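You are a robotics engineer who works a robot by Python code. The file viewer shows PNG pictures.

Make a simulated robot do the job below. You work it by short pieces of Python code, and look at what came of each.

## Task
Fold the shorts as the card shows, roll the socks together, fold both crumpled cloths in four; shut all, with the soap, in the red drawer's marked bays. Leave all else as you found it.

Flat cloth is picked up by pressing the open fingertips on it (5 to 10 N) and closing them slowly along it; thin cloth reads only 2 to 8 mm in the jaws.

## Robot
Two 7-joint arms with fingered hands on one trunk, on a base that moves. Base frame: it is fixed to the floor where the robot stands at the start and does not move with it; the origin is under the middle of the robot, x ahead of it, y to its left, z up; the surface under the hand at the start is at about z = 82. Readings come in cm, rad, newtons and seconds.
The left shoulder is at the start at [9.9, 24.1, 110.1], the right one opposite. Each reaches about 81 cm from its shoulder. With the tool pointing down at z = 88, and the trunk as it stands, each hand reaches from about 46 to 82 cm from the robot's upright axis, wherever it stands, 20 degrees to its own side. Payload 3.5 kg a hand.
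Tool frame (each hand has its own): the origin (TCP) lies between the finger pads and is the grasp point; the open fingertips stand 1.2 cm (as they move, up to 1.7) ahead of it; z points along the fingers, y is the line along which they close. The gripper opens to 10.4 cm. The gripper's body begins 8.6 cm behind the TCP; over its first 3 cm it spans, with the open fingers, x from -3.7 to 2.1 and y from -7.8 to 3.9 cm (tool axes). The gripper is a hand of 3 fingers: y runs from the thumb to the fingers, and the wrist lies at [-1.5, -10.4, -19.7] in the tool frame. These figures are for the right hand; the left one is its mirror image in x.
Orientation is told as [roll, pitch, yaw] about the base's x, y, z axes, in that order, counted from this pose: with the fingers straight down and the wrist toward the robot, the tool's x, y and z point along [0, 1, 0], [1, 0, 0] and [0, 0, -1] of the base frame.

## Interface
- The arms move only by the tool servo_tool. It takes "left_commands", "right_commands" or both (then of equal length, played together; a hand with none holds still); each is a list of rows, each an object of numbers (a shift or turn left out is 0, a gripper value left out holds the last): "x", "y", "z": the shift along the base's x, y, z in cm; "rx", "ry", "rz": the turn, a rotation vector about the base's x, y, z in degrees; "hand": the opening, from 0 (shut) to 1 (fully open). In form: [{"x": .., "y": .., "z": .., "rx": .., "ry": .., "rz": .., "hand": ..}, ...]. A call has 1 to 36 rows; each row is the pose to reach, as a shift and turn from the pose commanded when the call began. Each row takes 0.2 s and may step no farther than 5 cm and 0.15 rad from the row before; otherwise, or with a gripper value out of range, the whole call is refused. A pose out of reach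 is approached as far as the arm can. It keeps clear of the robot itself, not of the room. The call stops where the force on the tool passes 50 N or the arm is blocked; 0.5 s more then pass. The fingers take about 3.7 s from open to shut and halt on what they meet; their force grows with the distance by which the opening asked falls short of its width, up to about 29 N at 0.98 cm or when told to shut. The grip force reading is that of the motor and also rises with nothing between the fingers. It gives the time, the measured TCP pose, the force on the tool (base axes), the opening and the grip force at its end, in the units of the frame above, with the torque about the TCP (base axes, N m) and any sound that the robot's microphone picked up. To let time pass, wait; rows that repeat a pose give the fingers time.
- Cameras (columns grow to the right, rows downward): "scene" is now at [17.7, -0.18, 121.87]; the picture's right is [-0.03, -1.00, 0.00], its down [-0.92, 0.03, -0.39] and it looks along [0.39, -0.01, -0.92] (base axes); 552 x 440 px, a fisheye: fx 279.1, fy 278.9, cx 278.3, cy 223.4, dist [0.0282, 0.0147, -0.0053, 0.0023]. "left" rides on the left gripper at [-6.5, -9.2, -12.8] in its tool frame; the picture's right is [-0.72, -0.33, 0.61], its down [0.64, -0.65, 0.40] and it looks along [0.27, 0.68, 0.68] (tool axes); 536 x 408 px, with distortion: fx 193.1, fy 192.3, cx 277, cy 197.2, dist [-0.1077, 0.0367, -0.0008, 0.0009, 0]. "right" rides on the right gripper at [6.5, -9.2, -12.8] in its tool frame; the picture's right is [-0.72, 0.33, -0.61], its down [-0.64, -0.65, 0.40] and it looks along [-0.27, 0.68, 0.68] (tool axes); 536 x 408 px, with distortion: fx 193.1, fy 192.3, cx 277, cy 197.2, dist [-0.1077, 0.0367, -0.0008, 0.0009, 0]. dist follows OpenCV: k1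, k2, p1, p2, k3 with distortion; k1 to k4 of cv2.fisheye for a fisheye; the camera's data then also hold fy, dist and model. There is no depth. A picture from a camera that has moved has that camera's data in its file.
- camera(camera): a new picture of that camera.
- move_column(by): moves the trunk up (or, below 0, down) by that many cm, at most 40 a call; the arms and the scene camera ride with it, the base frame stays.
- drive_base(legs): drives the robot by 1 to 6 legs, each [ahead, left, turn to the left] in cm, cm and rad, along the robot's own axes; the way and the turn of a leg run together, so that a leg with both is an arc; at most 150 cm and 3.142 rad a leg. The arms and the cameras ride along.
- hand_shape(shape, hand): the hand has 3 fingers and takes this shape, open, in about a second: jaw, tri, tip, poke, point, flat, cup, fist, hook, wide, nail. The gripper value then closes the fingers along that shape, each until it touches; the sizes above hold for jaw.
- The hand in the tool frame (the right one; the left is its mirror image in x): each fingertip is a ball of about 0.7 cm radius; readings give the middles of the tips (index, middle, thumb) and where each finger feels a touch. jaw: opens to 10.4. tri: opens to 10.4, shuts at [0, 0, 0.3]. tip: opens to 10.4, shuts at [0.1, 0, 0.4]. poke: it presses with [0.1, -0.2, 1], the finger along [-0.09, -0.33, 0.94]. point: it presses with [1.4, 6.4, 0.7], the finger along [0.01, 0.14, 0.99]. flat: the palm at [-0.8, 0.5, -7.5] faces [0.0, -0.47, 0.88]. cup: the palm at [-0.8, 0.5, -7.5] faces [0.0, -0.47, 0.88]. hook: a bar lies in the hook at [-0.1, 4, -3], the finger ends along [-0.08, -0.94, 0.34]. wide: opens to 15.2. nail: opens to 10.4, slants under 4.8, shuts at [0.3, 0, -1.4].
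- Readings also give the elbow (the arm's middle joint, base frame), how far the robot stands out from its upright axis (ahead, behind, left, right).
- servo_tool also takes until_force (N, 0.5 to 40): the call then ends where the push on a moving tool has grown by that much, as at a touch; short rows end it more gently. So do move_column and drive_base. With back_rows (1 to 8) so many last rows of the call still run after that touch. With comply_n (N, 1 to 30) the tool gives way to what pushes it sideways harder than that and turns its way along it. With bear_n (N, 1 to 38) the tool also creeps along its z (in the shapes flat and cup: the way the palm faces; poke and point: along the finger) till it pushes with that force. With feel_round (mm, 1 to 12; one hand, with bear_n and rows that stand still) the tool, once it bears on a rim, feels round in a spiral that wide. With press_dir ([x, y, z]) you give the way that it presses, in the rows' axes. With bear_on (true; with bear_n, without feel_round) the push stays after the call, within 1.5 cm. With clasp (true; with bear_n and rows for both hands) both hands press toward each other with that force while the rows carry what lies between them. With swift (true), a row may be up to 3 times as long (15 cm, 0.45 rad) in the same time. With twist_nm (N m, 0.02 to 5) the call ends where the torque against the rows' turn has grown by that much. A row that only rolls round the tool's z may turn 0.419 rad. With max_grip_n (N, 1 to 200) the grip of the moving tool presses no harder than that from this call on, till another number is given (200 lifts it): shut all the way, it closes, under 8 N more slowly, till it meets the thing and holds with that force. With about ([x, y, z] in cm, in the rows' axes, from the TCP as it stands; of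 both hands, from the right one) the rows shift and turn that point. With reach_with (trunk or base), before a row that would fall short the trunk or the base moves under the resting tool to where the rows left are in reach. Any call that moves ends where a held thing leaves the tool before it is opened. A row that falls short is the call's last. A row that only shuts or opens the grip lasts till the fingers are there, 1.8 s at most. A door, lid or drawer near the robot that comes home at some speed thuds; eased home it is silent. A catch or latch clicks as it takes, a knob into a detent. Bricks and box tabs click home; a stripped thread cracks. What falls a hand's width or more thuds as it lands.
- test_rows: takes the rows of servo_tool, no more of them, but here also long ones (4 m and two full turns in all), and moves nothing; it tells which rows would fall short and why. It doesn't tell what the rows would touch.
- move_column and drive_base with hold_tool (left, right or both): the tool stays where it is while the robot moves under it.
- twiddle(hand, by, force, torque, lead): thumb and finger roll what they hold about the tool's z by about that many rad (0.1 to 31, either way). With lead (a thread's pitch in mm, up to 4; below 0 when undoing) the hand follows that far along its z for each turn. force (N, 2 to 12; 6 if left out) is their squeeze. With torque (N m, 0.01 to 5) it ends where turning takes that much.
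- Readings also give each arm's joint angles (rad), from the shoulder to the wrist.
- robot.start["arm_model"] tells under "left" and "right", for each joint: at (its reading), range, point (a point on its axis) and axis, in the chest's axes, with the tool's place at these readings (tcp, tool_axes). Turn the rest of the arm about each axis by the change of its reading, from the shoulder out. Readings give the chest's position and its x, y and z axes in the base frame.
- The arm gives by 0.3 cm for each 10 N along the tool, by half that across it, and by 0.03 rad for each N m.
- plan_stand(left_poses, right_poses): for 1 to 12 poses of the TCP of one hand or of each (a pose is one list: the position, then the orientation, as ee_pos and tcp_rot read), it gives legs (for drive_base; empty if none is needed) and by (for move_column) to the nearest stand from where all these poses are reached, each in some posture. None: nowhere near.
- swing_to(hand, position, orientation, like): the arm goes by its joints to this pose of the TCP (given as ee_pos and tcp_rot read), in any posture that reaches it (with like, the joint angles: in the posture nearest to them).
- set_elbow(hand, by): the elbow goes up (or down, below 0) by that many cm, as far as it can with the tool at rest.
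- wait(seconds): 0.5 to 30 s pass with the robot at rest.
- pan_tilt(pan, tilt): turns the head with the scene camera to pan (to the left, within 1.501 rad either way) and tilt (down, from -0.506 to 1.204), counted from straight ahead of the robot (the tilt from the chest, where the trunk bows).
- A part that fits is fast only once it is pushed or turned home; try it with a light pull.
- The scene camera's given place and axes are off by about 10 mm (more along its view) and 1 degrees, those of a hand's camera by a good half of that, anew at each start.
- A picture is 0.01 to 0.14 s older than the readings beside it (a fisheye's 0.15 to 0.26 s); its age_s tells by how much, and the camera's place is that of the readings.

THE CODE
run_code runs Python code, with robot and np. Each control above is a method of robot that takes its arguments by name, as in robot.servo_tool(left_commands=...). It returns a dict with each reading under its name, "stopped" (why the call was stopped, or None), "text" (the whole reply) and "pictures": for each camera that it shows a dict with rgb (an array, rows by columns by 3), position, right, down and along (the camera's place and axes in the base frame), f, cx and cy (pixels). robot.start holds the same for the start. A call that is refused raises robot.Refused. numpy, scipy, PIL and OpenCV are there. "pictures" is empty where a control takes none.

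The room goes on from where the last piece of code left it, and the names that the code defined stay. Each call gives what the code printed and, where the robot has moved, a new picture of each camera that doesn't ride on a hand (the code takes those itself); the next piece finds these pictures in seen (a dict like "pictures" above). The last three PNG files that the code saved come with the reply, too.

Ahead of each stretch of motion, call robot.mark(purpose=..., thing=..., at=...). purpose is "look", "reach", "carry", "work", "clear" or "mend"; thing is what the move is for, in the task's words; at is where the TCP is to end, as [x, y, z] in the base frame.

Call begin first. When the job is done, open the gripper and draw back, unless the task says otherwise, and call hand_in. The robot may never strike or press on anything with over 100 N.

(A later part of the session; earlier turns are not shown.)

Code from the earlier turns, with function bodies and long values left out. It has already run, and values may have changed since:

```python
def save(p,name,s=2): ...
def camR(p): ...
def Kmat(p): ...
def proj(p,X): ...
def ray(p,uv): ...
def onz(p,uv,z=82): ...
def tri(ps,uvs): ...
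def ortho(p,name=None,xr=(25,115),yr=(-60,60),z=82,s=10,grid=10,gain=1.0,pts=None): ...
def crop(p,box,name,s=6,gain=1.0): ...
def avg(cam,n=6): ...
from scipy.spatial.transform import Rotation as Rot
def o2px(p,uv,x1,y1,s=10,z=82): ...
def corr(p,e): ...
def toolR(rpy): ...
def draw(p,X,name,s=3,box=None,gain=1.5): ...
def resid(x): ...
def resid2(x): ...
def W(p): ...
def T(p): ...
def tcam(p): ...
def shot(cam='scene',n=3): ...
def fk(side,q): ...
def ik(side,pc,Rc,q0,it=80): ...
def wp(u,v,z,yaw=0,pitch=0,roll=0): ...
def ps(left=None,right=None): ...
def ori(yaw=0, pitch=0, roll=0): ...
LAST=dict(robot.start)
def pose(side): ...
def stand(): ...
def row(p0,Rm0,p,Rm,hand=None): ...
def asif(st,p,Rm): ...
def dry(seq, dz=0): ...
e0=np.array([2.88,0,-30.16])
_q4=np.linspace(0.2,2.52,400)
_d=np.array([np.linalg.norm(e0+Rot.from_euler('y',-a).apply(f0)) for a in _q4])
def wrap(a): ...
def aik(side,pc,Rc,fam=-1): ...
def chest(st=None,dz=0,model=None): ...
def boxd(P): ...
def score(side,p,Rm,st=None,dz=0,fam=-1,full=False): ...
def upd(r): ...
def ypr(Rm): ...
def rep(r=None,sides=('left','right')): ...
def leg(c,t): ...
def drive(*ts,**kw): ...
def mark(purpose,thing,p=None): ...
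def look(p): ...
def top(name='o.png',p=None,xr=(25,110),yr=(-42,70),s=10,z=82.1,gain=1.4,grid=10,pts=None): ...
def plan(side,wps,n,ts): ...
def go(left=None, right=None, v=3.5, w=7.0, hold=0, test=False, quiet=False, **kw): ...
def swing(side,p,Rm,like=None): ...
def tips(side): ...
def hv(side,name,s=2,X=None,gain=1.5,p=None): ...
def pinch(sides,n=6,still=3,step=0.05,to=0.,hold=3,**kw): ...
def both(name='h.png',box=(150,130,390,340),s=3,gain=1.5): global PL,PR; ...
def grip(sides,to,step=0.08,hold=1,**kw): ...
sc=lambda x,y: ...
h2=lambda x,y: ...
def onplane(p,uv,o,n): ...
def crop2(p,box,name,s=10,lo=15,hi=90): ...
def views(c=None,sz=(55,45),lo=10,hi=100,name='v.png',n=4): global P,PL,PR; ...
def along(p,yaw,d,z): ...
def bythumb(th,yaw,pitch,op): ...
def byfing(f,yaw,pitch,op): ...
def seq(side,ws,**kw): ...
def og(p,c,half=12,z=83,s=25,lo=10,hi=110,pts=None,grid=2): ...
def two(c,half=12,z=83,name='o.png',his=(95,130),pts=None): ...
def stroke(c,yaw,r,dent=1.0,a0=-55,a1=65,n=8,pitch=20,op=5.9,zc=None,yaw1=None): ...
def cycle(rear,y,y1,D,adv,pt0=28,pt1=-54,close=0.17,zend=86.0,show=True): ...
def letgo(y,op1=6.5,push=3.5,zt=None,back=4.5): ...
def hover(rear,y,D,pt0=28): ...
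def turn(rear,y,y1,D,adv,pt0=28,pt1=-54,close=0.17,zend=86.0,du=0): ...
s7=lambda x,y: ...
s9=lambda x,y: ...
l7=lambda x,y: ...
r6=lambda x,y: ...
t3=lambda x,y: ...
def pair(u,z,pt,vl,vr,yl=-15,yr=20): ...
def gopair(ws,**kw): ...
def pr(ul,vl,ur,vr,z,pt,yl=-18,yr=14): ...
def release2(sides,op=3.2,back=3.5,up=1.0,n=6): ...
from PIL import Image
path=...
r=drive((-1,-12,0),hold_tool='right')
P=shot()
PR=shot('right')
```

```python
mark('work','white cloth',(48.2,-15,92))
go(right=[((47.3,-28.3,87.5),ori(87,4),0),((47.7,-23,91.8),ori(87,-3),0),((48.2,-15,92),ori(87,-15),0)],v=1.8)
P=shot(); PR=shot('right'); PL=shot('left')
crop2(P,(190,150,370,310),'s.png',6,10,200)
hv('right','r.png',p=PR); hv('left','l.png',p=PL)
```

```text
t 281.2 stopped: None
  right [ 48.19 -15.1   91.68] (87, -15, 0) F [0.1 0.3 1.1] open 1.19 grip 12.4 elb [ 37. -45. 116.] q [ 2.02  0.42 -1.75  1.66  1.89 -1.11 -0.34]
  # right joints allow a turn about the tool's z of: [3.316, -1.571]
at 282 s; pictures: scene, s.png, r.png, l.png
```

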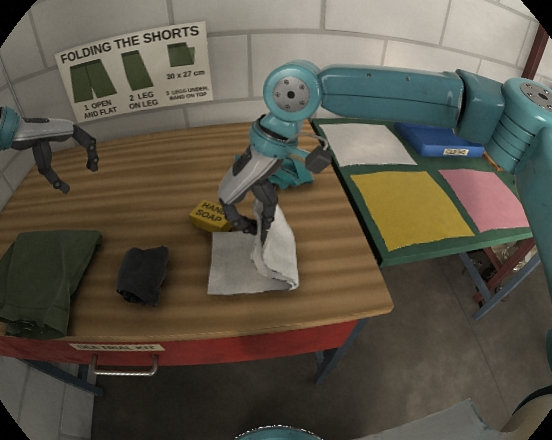

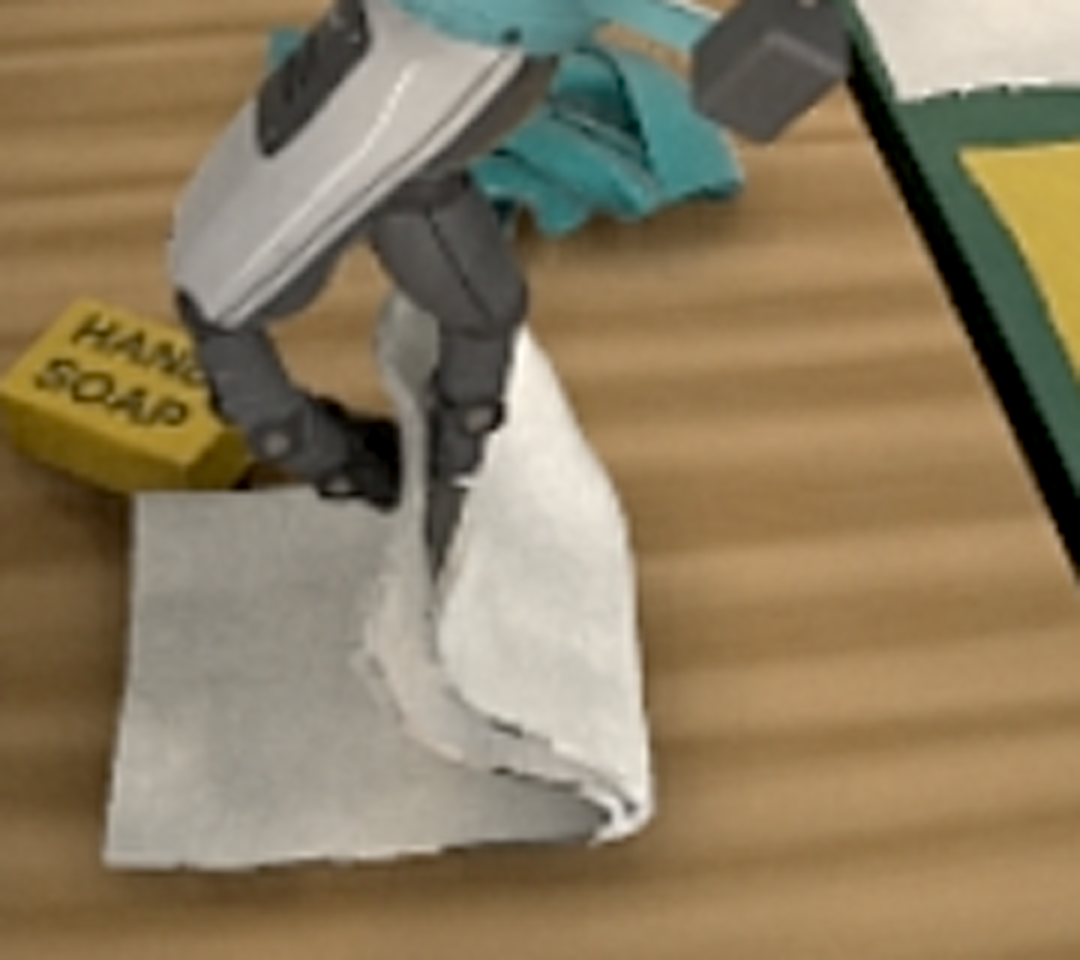

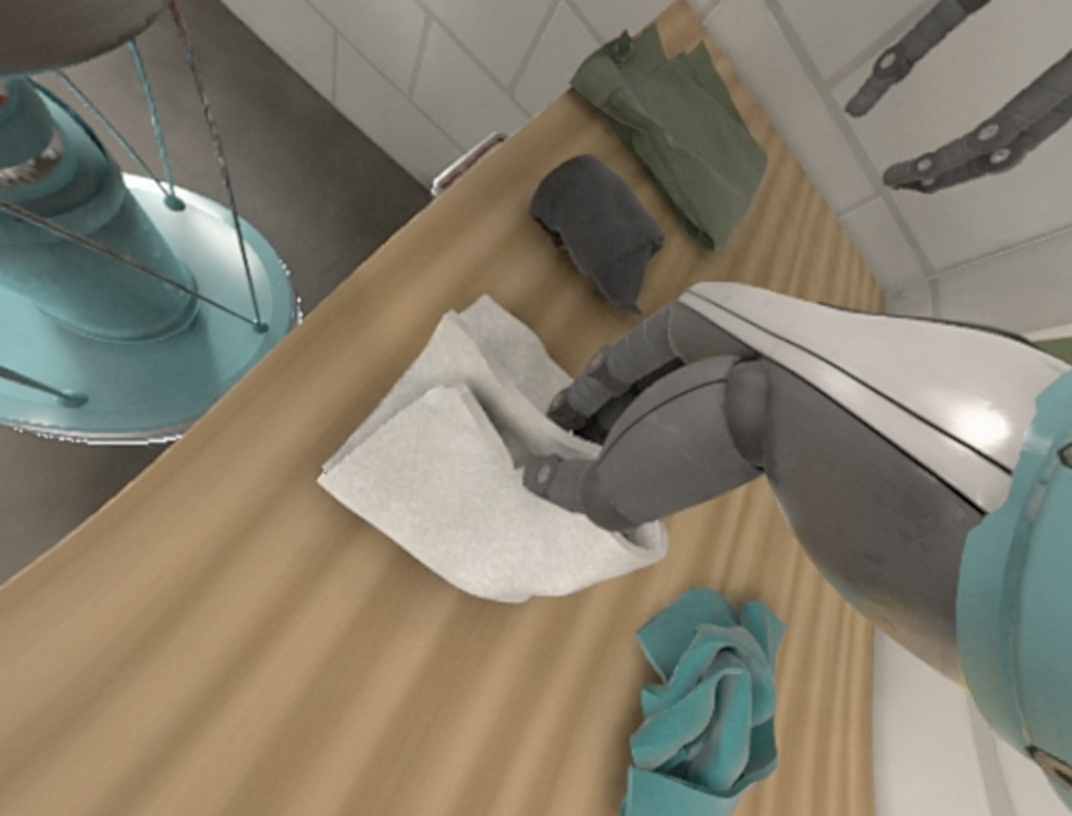

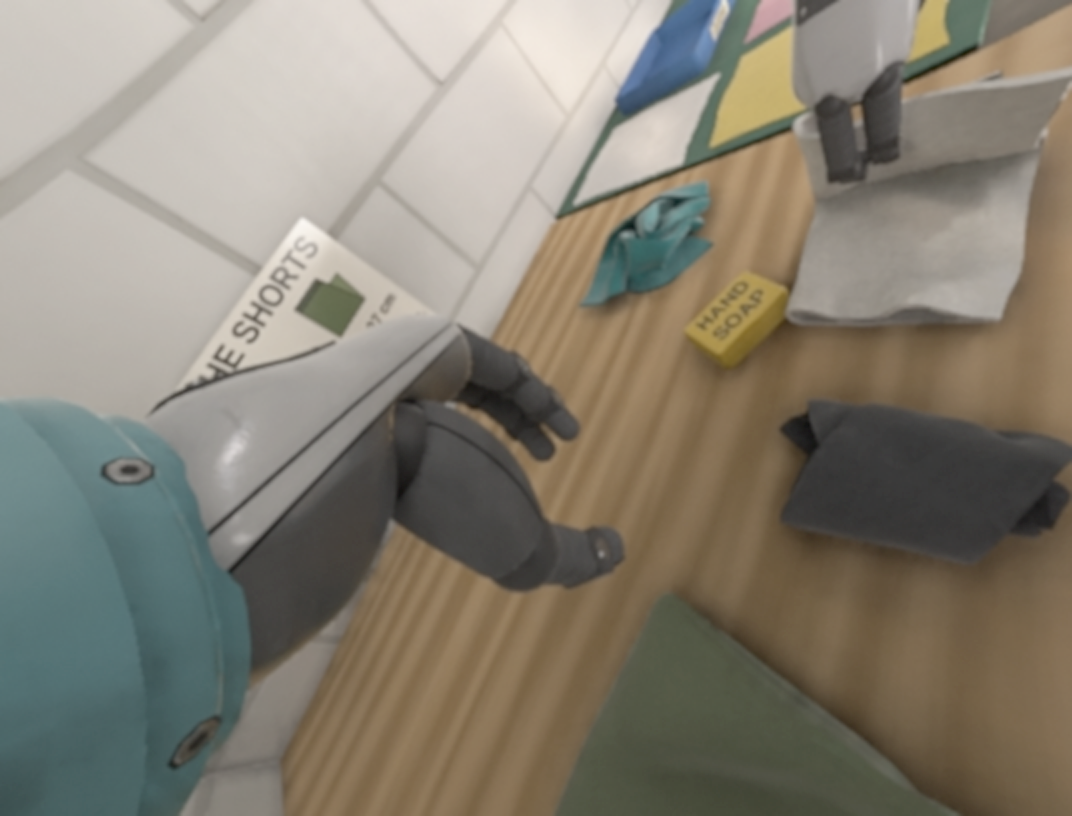

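```python
mark('work','white cloth',(48.4,-8.0,85.6))
go(right=[((48.4,-11,89.6),ori(87,-24),0),((48.5,-8.0,85.8),ori(87,-32),0)],v=1.6)
P=shot(); PR=shot('right'); PL=shot('left'); print(tips('right').round(1))
crop2(P,(170,170,330,310),'s.png',6,10,200)
hv('right','r.png',p=PR); crop2(PL,(340,0,536,200),'l.png',5,10,200)
```

```text
t 283.4 stopped: None
  right [48.43 -8.02 85.82] (87, -32, 0) F [ 1.6 -0.1  0.8] open 1.19 grip 11.9 elb [ 39. -32. 114.] q [ 1.96 -0.04 -1.87  1.26  1.85 -1.25 -0.27]
  # right joints allow a turn about the tool's z of: [1.92, -0.698]
[[48.  -7.2 85.1]
 [49.5 -7.2 84.9]
 [48.3 -8.8 86.2]]
at 283 s; pictures: scene, s.png, r.png, l.png
```

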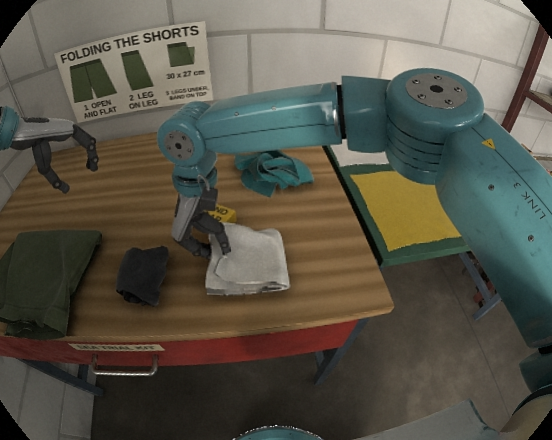

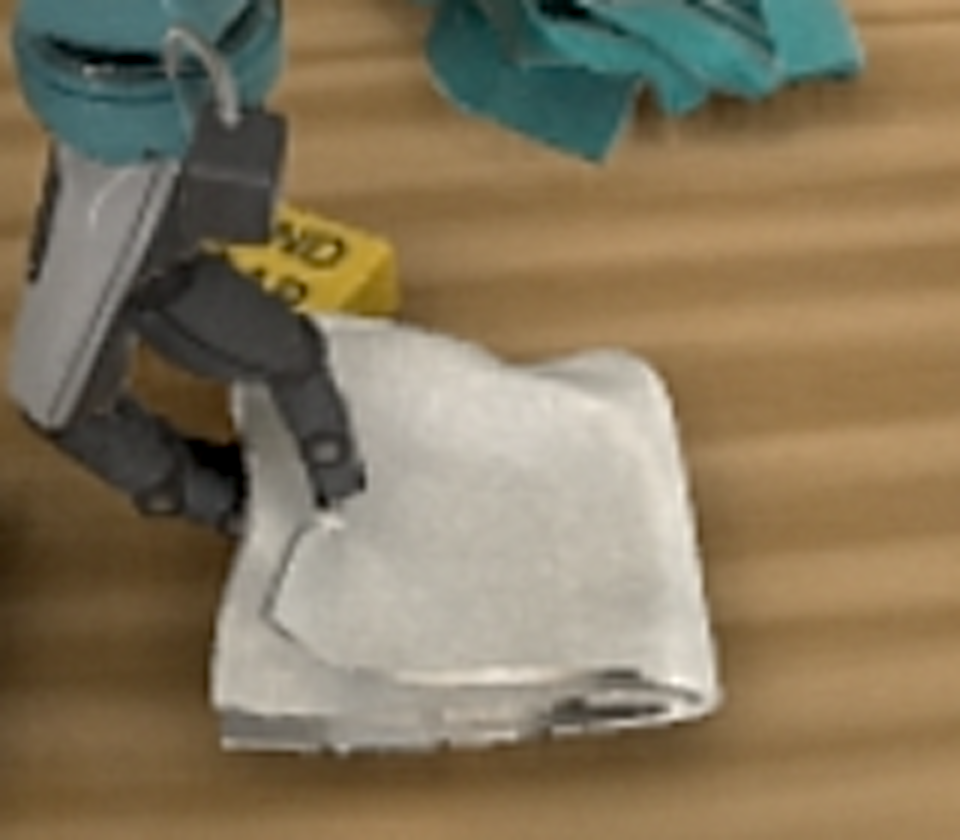

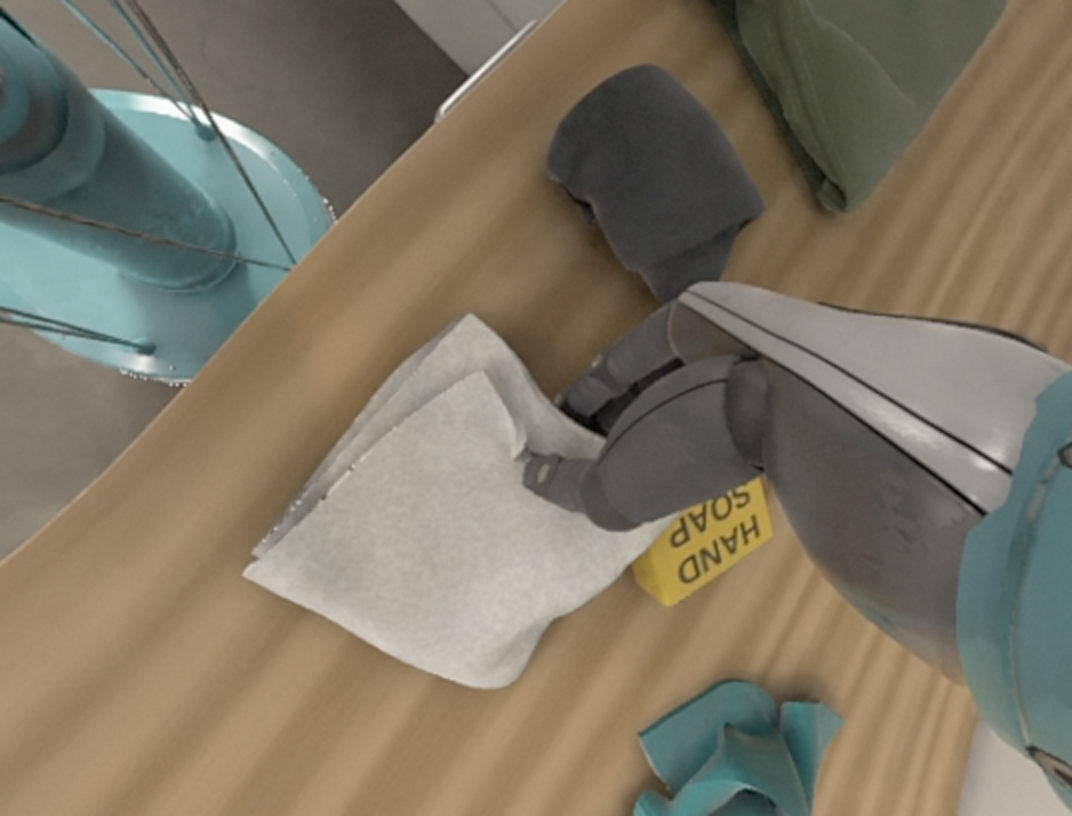

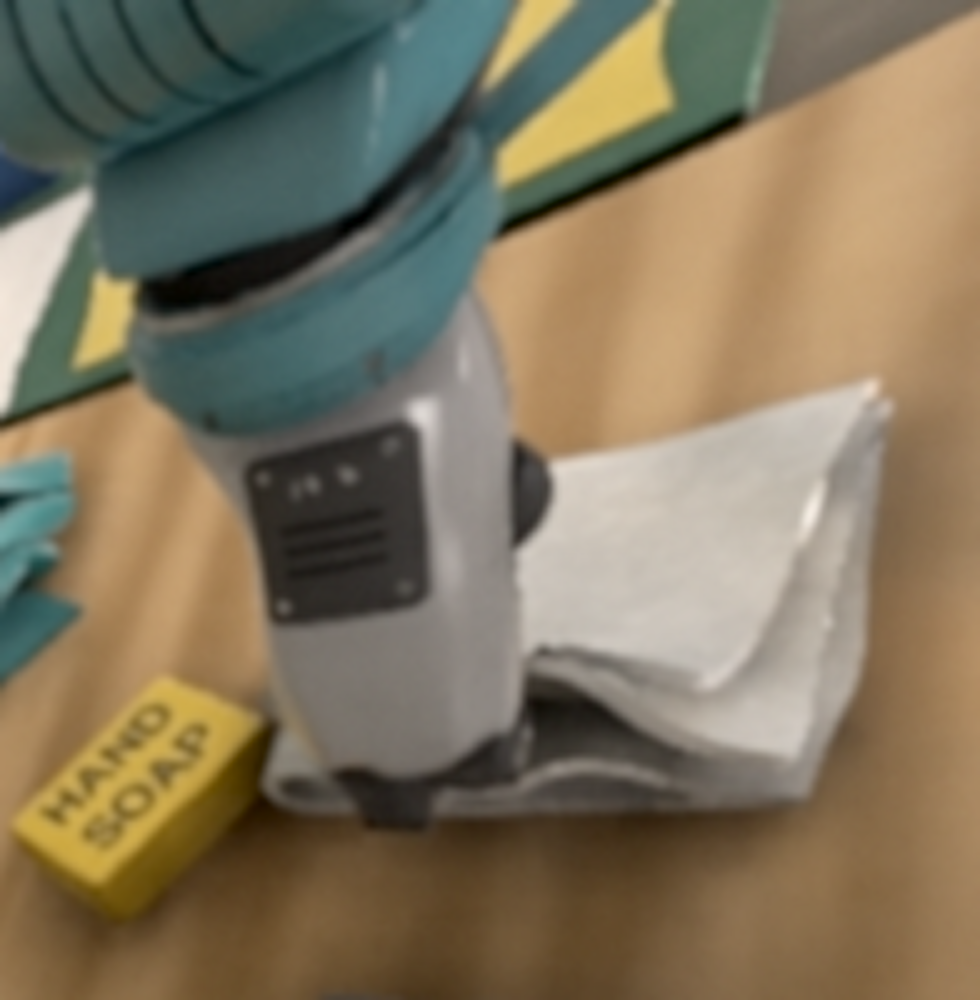

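```python
S=lambda x,y,o=(170,170),k=6:((x+.5)/k-.5+o[0],(y+.5)/k-.5+o[1])
print('inner',tri([P,PR,PL],[S(215,708),h2(470,314),S(800,758,(340,0),5)]))
print('outer',tri([P,PR,PL],[S(265,615),h2(485,372),S(705,686,(340,0),5)]))
print('bottom',tri([P,PL],[S(222,746),S(810,800,(340,0),5)]))
print('fold near',tri([P,PR,PL],[S(720,695),h2(245,574),S(875,383,(340,0),5)]))
print('far-left',onz(PL,S(265,790,(340,0),5),82.7))
```

```text
inner (array([42.25556584, -4.84167491, 84.20522247]), [0.19128840526031254, 0.12093319440992921, 0.1488858832930324])
outer (array([44.1312337 , -6.5586399 , 85.60645889]), [0.05596460377979853, 0.12479281990715986, 0.09422327934566632])
bottom (array([41.90518114, -4.76083107, 82.52308592]), [0.15495724804555847, 0.15495724804556021])
fold near (array([ 41.61770611, -19.11796774,  83.00857739]), [0.12601139640694417, 0.14842528842636893, 0.2100715297180714])
far-left [[55.54834157 -6.40793149 82.7       ]]
at 283 s; pictures: none, as the robot has not moved
```

```python
f0=tips('right')[:2].mean(0); print(f0)
u=f0[0]
ws=[byfing((u,-7.0,85.0),87,-32,1.9),byfing((u,-6.6,85.0),87,-31,2.5),byfing((u,-6.1,85.0),87,-30,3.0),byfing((u,-5.4,85.0),87,-28,3.4),byfing((u,-4.6,85.1),87,-25,3.6),byfing((u,-3.7,85.3),87,-21,3.6),byfing((u,-2.9,85.9),87,-17,3.6),byfing((u,-2.4,87.3),87,-12,3.6),byfing((u,-2.6,89.5),87,-7,3.6),byfing((u,-3.5,92),87,-2,3.6)]
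mark('clear','white cloth',ws[-1][0])
seq('right',ws)
P=shot(); PR=shot('right'); PL=shot('left'); print(tips('right').round(1))
crop2(P,(170,170,330,310),'s.png',6,10,200)
hv('right','r.png',p=PR); crop2(PL,(340,0,536,200),'l.png',5,10,200)
```

```text
[48.77547219 -7.22263736 84.98869864]
t 285.9 stopped: None
  right [48.42 -5.99 92.49] (87, -2, 0) F [ 0.2 -0.7  0.2] open 3.5 grip 0.0 elb [ 39. -41. 113.] q [ 1.89  0.3  -1.61  1.57  1.82 -0.98 -0.29]
  # right joints allow a turn about the tool's z of: [2.793, -1.396]
[[47.9 -3.5 92. ]
 [49.7 -3.4 92. ]
 [48.3 -8.5 92.3]]
at 286 s; pictures: scene, s.png, r.png, l.png
```

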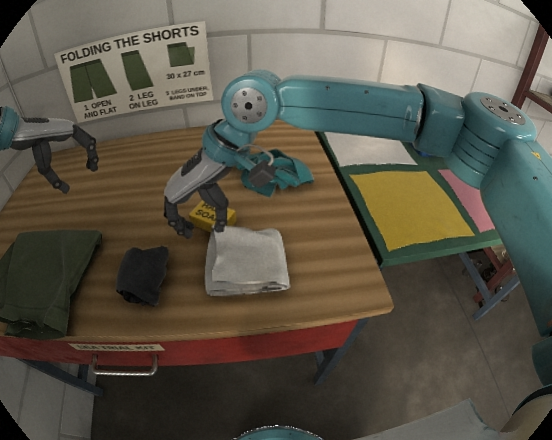

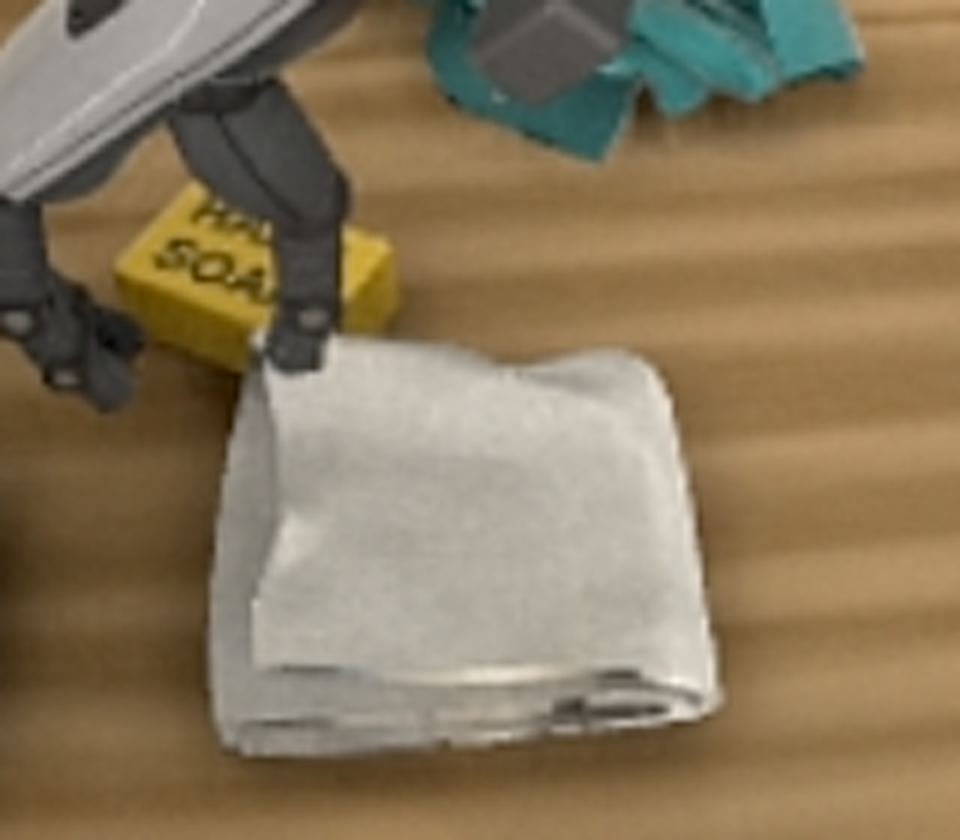

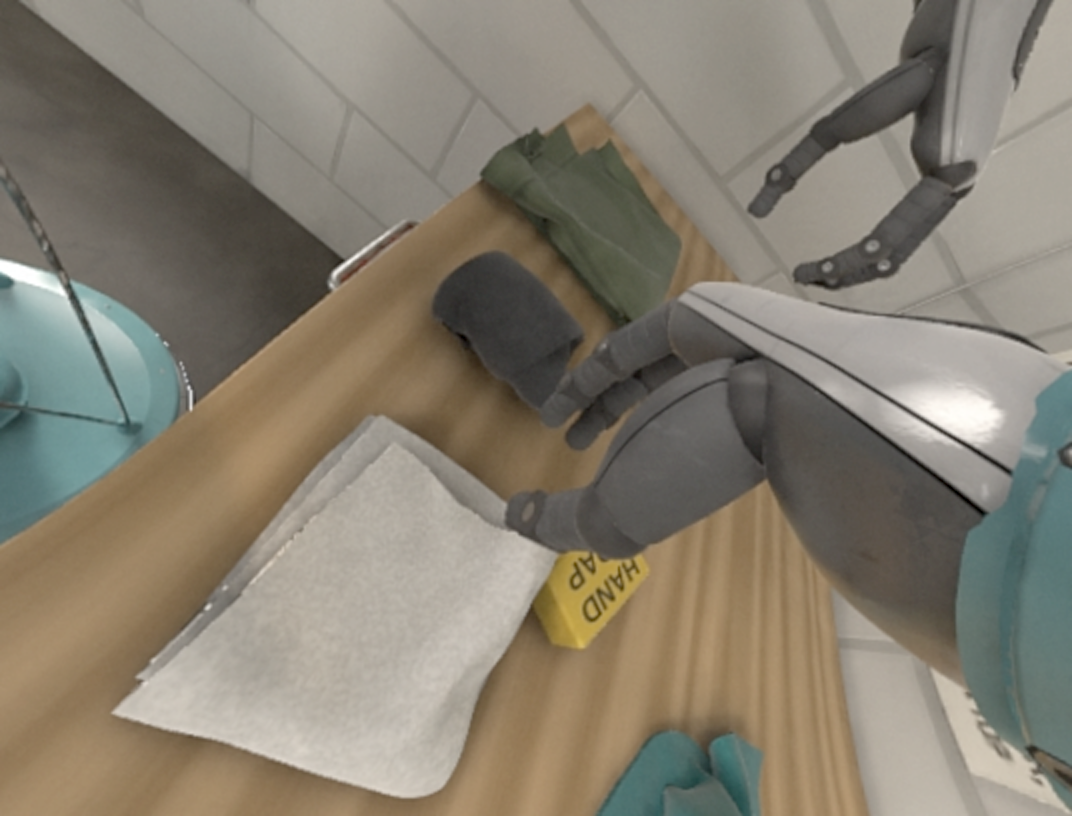

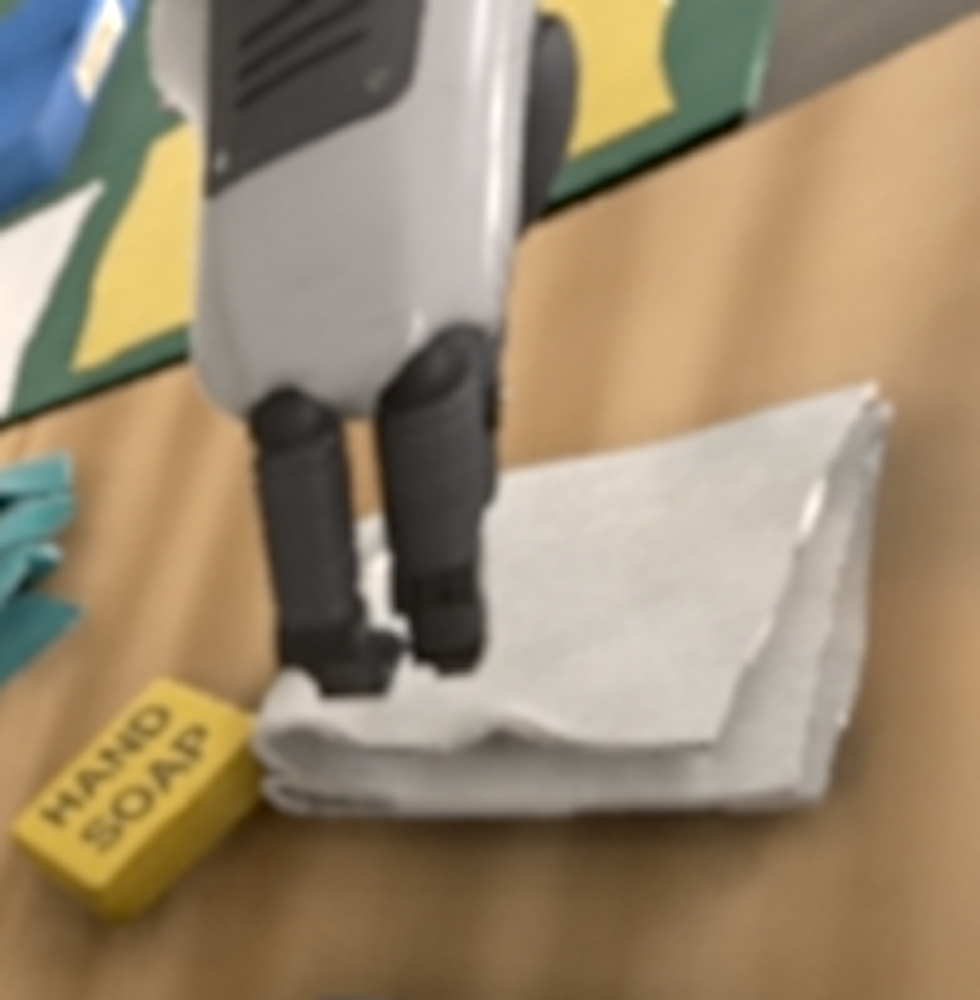

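```python
print('outer',tri([P,PR,PL],[S(252,668),h2(392,444),S(714,744,(340,0),5)]))
print('inner',tri([P,PR,PL],[S(222,728),h2(380,416),S(795,792,(340,0),5)]))
print('bottom',tri([P,PL],[S(238,756),S(825,803,(340,0),5)]))
P=shot(n=6); PL=shot('left',6)
crop2(P,(220,130,330,210),'s.png',10,10,170); crop2(PL,(275,75,370,165),'l.png',10,10,200)
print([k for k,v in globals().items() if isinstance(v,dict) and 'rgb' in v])
```

```text
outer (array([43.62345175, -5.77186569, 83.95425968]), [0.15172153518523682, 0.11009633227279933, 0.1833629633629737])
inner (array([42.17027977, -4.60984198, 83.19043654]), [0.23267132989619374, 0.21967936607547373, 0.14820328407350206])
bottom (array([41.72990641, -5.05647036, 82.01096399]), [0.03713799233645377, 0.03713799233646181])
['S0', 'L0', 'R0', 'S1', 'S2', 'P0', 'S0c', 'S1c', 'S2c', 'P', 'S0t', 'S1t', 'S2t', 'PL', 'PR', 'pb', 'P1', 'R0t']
at 286 s; pictures: s.png, l.png
```

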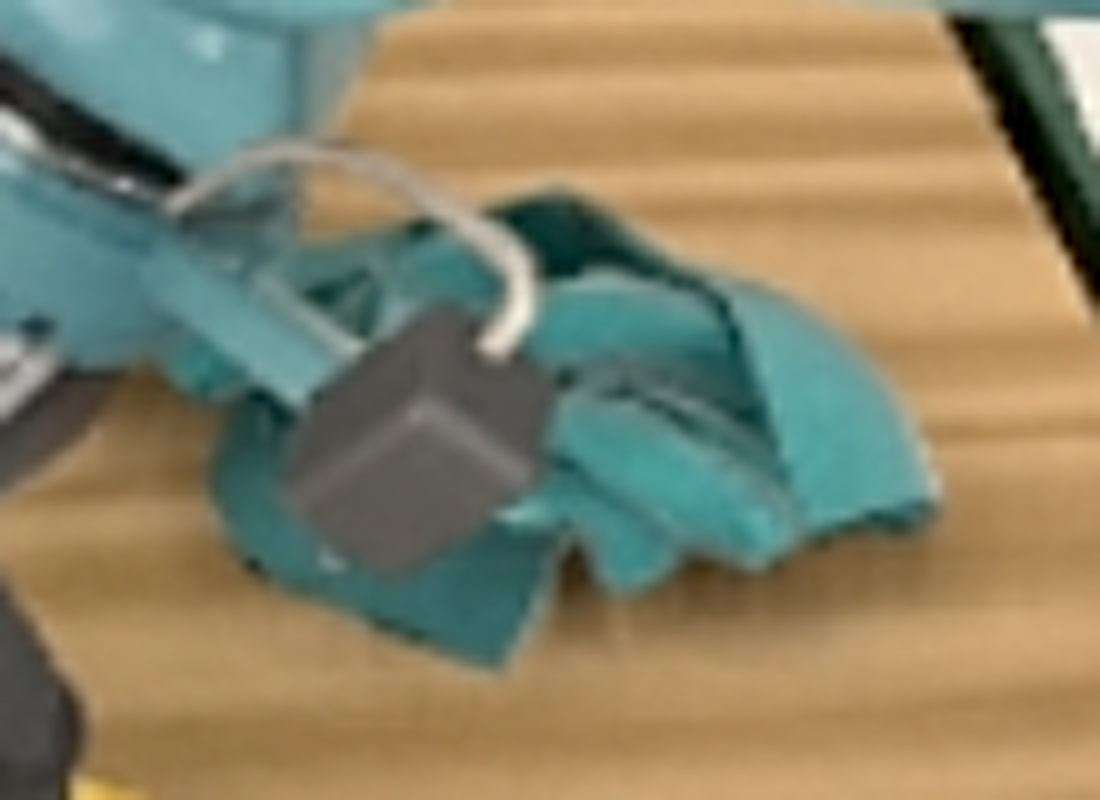

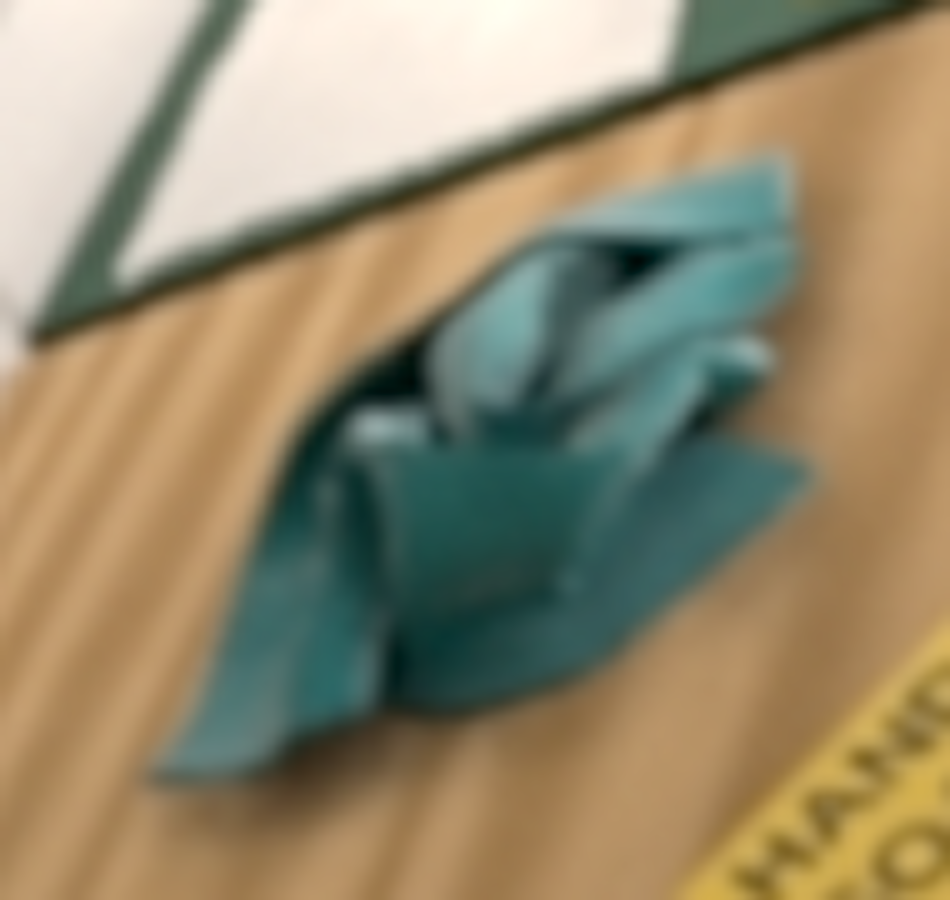

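```python
def pairp(c,z,half,hd,yw,pt):
    a=np.radians(hd); n=np.array([-np.sin(a),np.cos(a)]); c=np.array(c,float)
    return (np.r_[c+half*n,z],ori(hd-yw,pt)),(np.r_[c-half*n,z],ori(hd+yw,pt))
for st in [(11,-20,0),(11,-20,-10),(11,-20,-18),(12,-15,-10),(12,-15,-18),(12,-10,-18),(12,-10,-10)]:
    hd=st[2]; out=[]
    for y in (-50,-65,-80): out.append(score('left',(83,-12.3,83.4),ori(y,0),st=st))
    for y in (0,20): out.append(score('right',(67.5,-18.3,83.4),ori(y,0),st=st))
    o2=[]
    for c,z,pt in [((70,-15),116,30),((69,-15),108,30),((85,-17),95,20),((80,-16),92,0),((73,-15),85.5,-15)]:
        L_,R_=pairp(c,z,11.7,-8,20,pt); o2+= [min(score('left',*L_,st=st),score('right',*R_,st=st))]
    print(st,np.round(out,2),np.round(o2,2))
```

```text
(11, -20, 0) [-0.2  -9.   -9.   -0.05 -0.13] [-0.11 -0.18 -0.43 -0.12 -0.05]
(11, -20, -10) [-0.13 -0.12 -9.   -0.06 -0.12] [-0.12 -0.24 -0.38 -0.1  -0.04]
(11, -20, -18) [-0.1  -0.   -0.03 -0.09 -0.12] [-0.12 -0.26 -0.25 -0.15 -0.17]
(12, -15, -10) [-0.16 -0.13 -0.13 -0.07 -0.13] [-0.07 -0.22 -0.37 -0.15 -0.05]
(12, -15, -18) [-0.14 -0.02 -0.01 -0.07 -0.12] [-0.09 -0.25 -0.32 -0.12 -0.04]
(12, -10, -18) [-0.2  -0.08 -0.08 -0.1  -0.12] [-0.08 -0.23 -0.4  -0.17 -0.06]
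(12, -10, -10) [-0.22 -0.2  -9.   -0.1  -0.14] [-0.08 -0.2  -0.41 -0.17 -0.08]
at 286 s; pictures: none, as the robot has not moved
```

```python
am=robot.start['arm_model']; print([j['range'] for j in am['left']['joints']] if 'joints' in am['left'] else am['left'])
st=(11,-20,-18)
for s,p,Rm in [('left',(83,-12.3,83.4),ori(-65,0)),('right',(67.5,-18.3,83.4),ori(0,0)),('right',(67.5,-18.3,83.4),ori(10,15)),('right',(70,-27,116),ori(12,30))]:
    for fam in (-1,1):
        o=score(s,p,Rm,st=st,full=True,fam=fam); print(s,p,fam,np.round(o[0],2),None if o[1] is None else np.round(o[1],2),None if o[2] is None else np.round(o[2]))
```

```text
{'at': [0.74159, 0.99013, -0.25656, 2.32914, 0.88872, -1.70344, 0.75119], 'range': [[-1.15192, 2.96706], [-0.40143, 2.56563], [-2.56563, 2.56563], [0.03491, 2.51327], [-2.86234, 2.86234], [-2.00713, 2.00713], [-3.00197, 3.00197]], 'point': [[2.0, 17.35, 0.0], [2.0, 24.05, 0.0], [5.35, 31.62, -3.66], [15.64, 48.87, -10.77], [21.37, 44.31, -4.94], [28.32, 31.51, 7.15], [32.52, 31.52, 3.6]], 'axis': [[0.0, -1.0, 0.0], [0.7374, 0.0, 0.6755], [-0.3706, -0.8361, 0.4046], [0.3591, -0.5307, -0.7678], [-0.3669, 0.6761, -0.6389], [-0.4398, -0.7313, -0.5213], [-0.764, -0.0005, 0.6452]], 'slides': [False, False, False, False, False, False, False], 'tcp': [42.88, 30.01, -9.76], 'tool_axes': [[-0.0008, 1.0, -0.0001], [0.9751, 0.0008, 0.2218], [0.2218, 0.0, -0.9751]]}
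left (83, -12.3, 83.4) -1 -0.0 [-1.15  0.42 -2.17  1.09 -1.85 -1.99  1.51] [  4.  18. 106.]
left (83, -12.3, 83.4) 1 -0.0 [-1.15  0.42 -2.17  1.09  1.29  1.99 -1.63] [  4.  18. 106.]
right (67.5, -18.3, 83.4) -1 -0.09 [ 3.05  1.19  0.62  1.15 -1.81 -2.09 -2.79] [  5. -73. 120.]
right (67.5, -18.3, 83.4) 1 -0.09 [3.05 1.19 0.62 1.15 1.33 2.09 0.35] [  5. -73. 120.]
right (67.5, -18.3, 83.4) -1 -0.37 [ 3.12  0.45  0.85  1.44 -2.28 -2.38 -2.66] [ 13. -62. 136.]
right (67.5, -18.3, 83.4) 1 -0.37 [3.12 0.45 0.85 1.44 0.86 2.38 0.48] [ 13. -62. 136.]
right (70, -27, 116) -1 -0.12 [ 3.06  1.09  1.03  1.58 -2.16 -2.13  3.12] [  6. -73. 122.]
right (70, -27, 116) 1 -0.12 [ 3.06  1.09  1.03  1.58  0.98  2.13 -0.02] [  6. -73. 122.]
at 286 s; pictures: none, as the robot has not moved
```

```python
from scipy.optimize import least_squares
print(e0,_d[[0,-1]],_q4[[0,-1]])
fit=least_squares(lambda x:np.linalg.norm(e0+Rot.from_euler('y',-_q4[:,None]).apply(x),axis=1)-_d,[0,0,-28.]); print(fit.x,np.abs(fit.fun).max())
f0=fit.x.copy()
for s in ('left','right'):
    cp,cR=chest(); p,Rm=pose(s); Q,m,el,w,d=aik(s,cR.T@(p-cp),cR.T@Rm); q=np.array(LAST[s+'_joint angles']); i=np.argmin(np.abs(Q-q).sum(1)); print(np.round(Q[i],2),q,(el[i]@cR.T+cp).round(1),T(LAST[s+'_elbow']).round(1))
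for st in [(11,-20,0),(11,-20,-10),(11,-20,-18),(12,-15,-10),(12,-15,-18),(12,-10,-18),(12,-10,-10)]:
    hd=st[2]; out=[]
    for y in (-50,-65,-80): out.append(score('left',(83,-12.3,83.4),ori(y,0),st=st))
    for y in (0,20): out.append(score('right',(67.5,-18.3,83.4),ori(y,0),st=st))
    o2=[]
    for c,z,pt in [((70,-15),116,30),((69,-15),108,30),((85,-17),95,20),((80,-16),92,0),((73,-15),85.5,-15)]:
        L_,R_=pairp(c,z,11.7,-8,20,pt); o2+= [min(score('left',*L_,st=st),score('right',*R_,st=st))]
    print(st,np.round(out,2),np.round(o2,2))
```

```text
[  2.88   0.   -30.16] [58.28470524 23.3164711 ] [0.2  2.52]
[-2.87000000e+00 -5.73074848e-05 -2.78400000e+01] 3.341327214911871e-11
[ 2.3   1.11 -1.9   1.76  1.89 -0.93 -0.11] [ 2.311  1.114 -1.911  1.756  1.89  -0.927 -0.113] [ 22.8  38.4 116.7] [ 22.7  38.4 116.8]
[ 1.9   0.3  -1.61  1.57  1.83 -0.97 -0.29] [ 1.894  0.295 -1.609  1.571  1.824 -0.976 -0.288] [ 38.6 -41.5 112.7] [ 38.6 -41.5 112.7]
(11, -20, 0) [ 0.01 -9.   -9.    0.58  0.69] [0.52 0.35 0.57 0.52 0.73]
(11, -20, -10) [ 0.43  0.19 -9.    0.33  0.43] [0.5  0.32 0.52 0.36 0.42]
(11, -20, -18) [0.73 0.49 0.22 0.11 0.21] [0.41 0.23 0.15 0.   0.1 ]
(12, -15, -10) [ 0.45  0.23 -0.03  0.5   0.59] [0.45 0.27 0.69 0.57 0.59]
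(12, -15, -18) [0.77 0.54 0.28 0.3  0.38] [0.35 0.16 0.34 0.21 0.32]
(12, -10, -18) [0.67 0.46 0.2  0.45 0.53] [0.35 0.17 0.39 0.27 0.41]
(12, -10, -10) [ 0.33  0.12 -9.    0.65  0.74] [0.47 0.29 0.75 0.64 0.72]
at 286 s; pictures: none, as the robot has not moved
```

```python
mark('reach','teal cloth',(65,-18.5,92))
r=drive((12,-15,-12)); look((76,-17,82))
if not r['stopped']:
    Lw=[((80.5,-8,94),ori(-60,0),0.42)]; Rw=[((64.5,-19,92.5),ori(12,3),0.42)]
    if go(left=Lw,right=Rw,test=True): go(left=Lw,right=Rw,w=8)
P=shot(n=5); PL=hv('left','l.png'); PR=hv('right','r.png')
x,y=proj(P,(76,-18,83))[0].astype(int); crop2(P,(x-65,y-55,x+65,y+45),'s.png',8,10,170)
```

```text
stand [ 11.9 -15.4 -12.5]
10 rows: every row is in reach
t 291.1 stopped: None
  left [80.48 -8.   93.93] (-60, 0, 0) F [-0.2 -0.2  0. ] open 4.4 grip 0.1 elb [ 54.  18. 115.] q [ 2.04  0.7  -1.86  1.24  2.04 -0.9  -0.42]
  right [ 64.48 -19.01  92.5 ] (12, 3, 0) F [-0.3 -0.2  1. ] open 4.29 grip 0.1 elb [ 45. -49. 117.] q [ 2.06  0.15 -1.8   1.76  1.1  -1.11  1.38]
  # left joints allow a turn about the tool's z of: [0.698, -2.618] | right joints allow a turn about the tool's z of: [1.571, -2.094]
at 291 s; pictures: scene, l.png, r.png, s.png
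```

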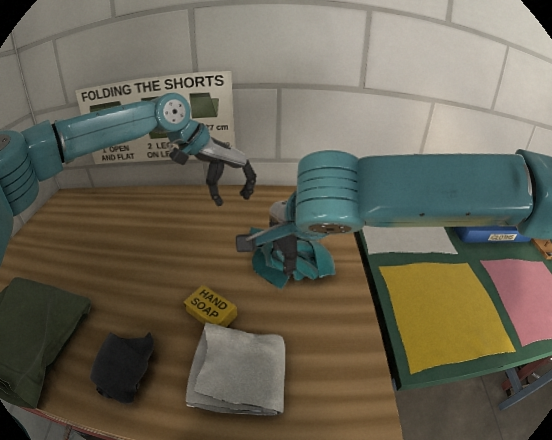

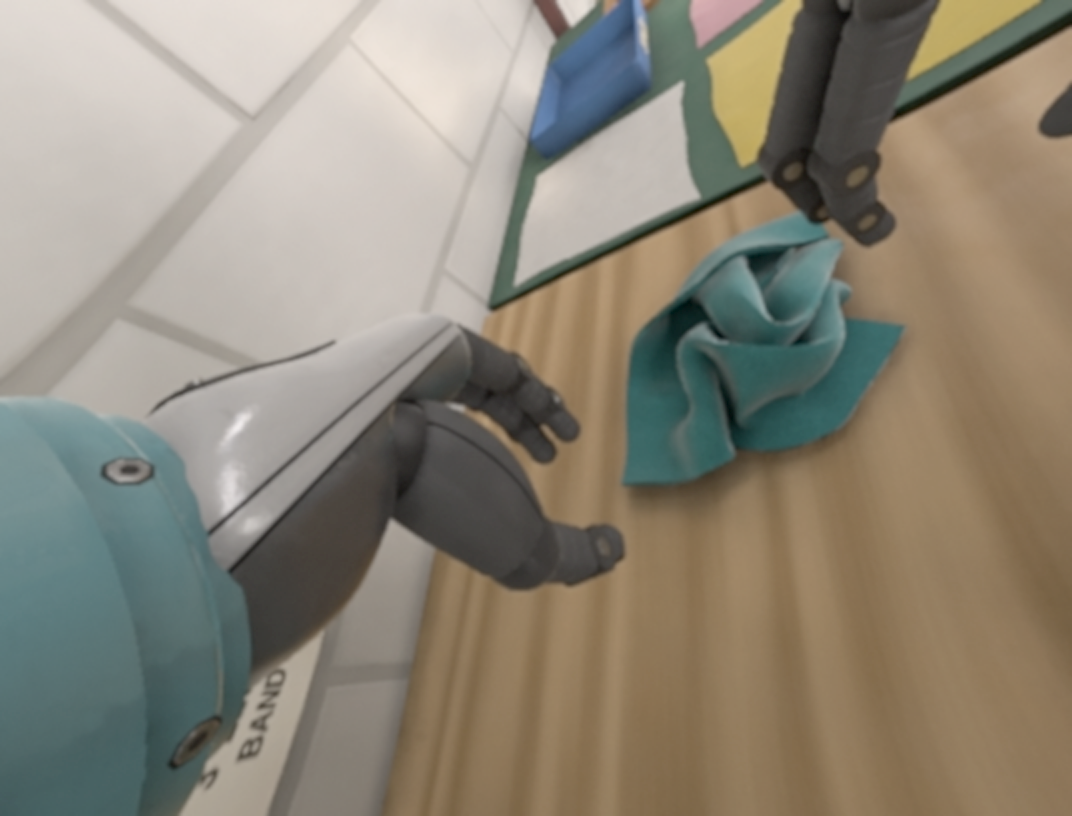

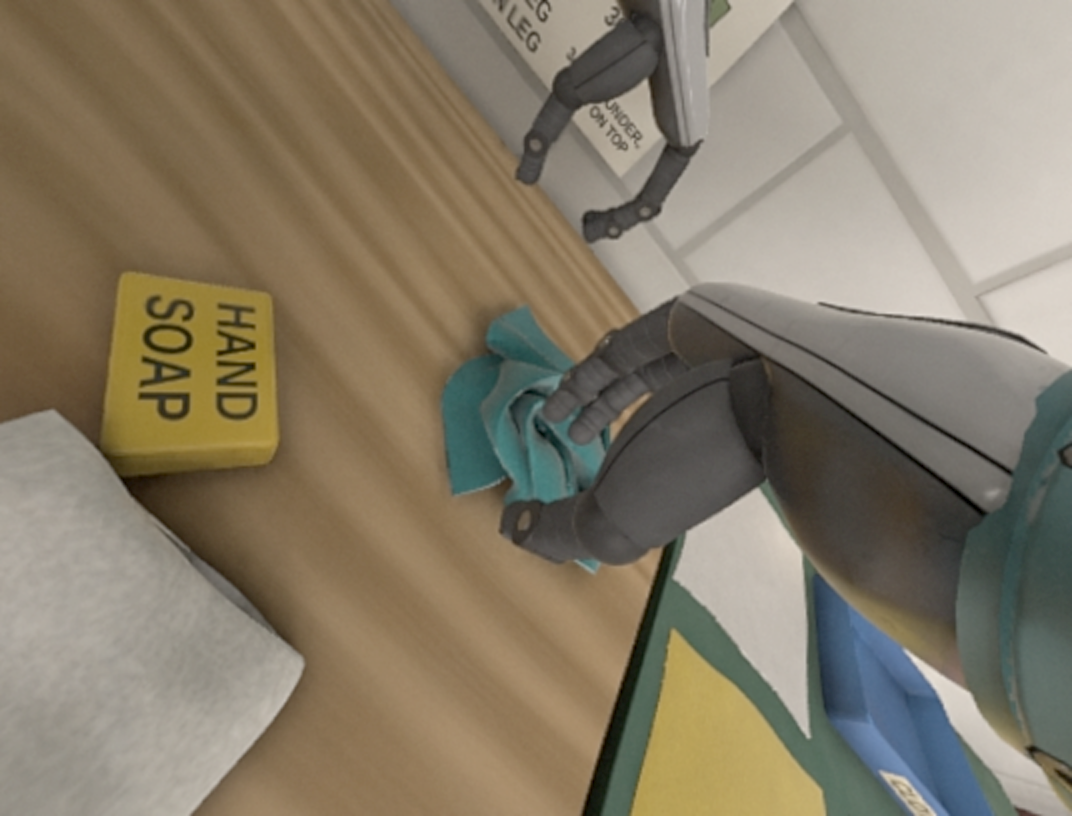

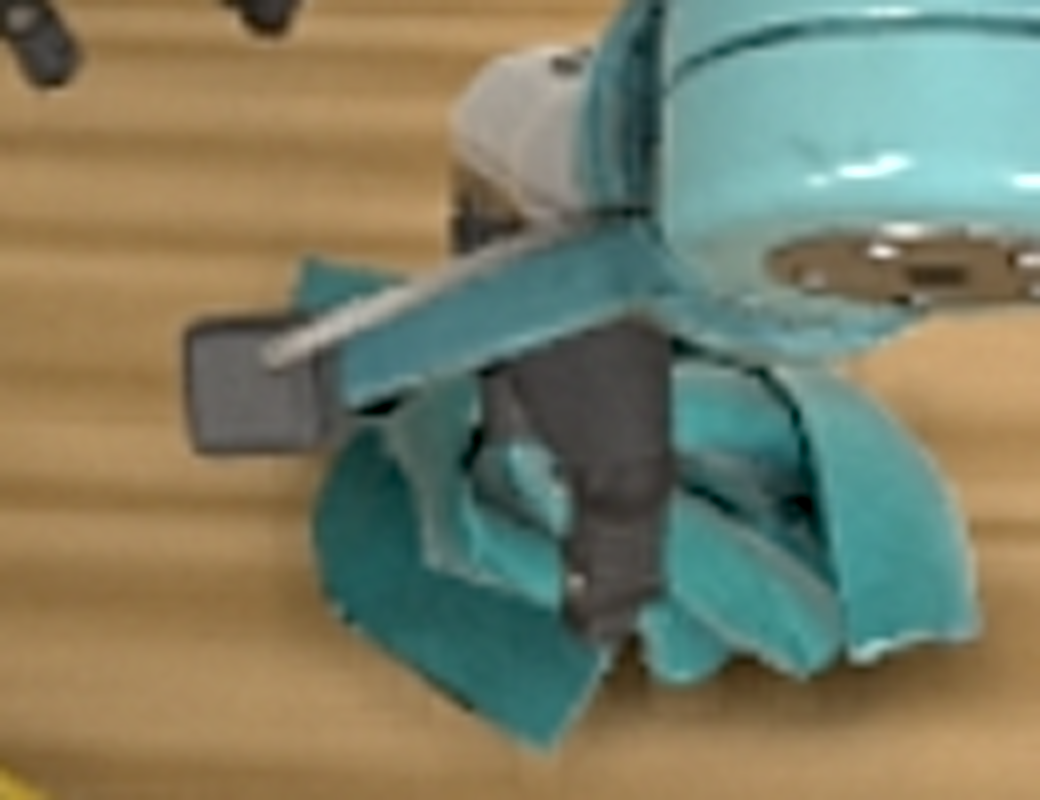

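```python
PL=shot('left',8); PR=shot('right',8)
crop2(PL,(300,95,465,255),'l.png',6,20,170); crop2(PR,(210,140,320,295),'r.png',6,20,170)
print('A',tri([PL,PR],[h2(623,485),h2(527,306)])); print('B',tri([PL,PR],[h2(905,325),h2(452,495)]))
ims=[og(p,(76,-18),13,82.4,23,hi=h) for p,h in ((PL,170),(PR,170))]; Image.fromarray(np.hstack(ims)).save('o.png')
```

```text
A (array([ 84.6167963 , -11.15456154,  82.53815703]), [0.009920233414507968, 0.009920233414500509])
B (array([ 65.96718589, -18.71271397,  82.17846928]), [0.15859153750973456, 0.15859153750972793])
at 291 s; pictures: l.png, r.png, o.png
```

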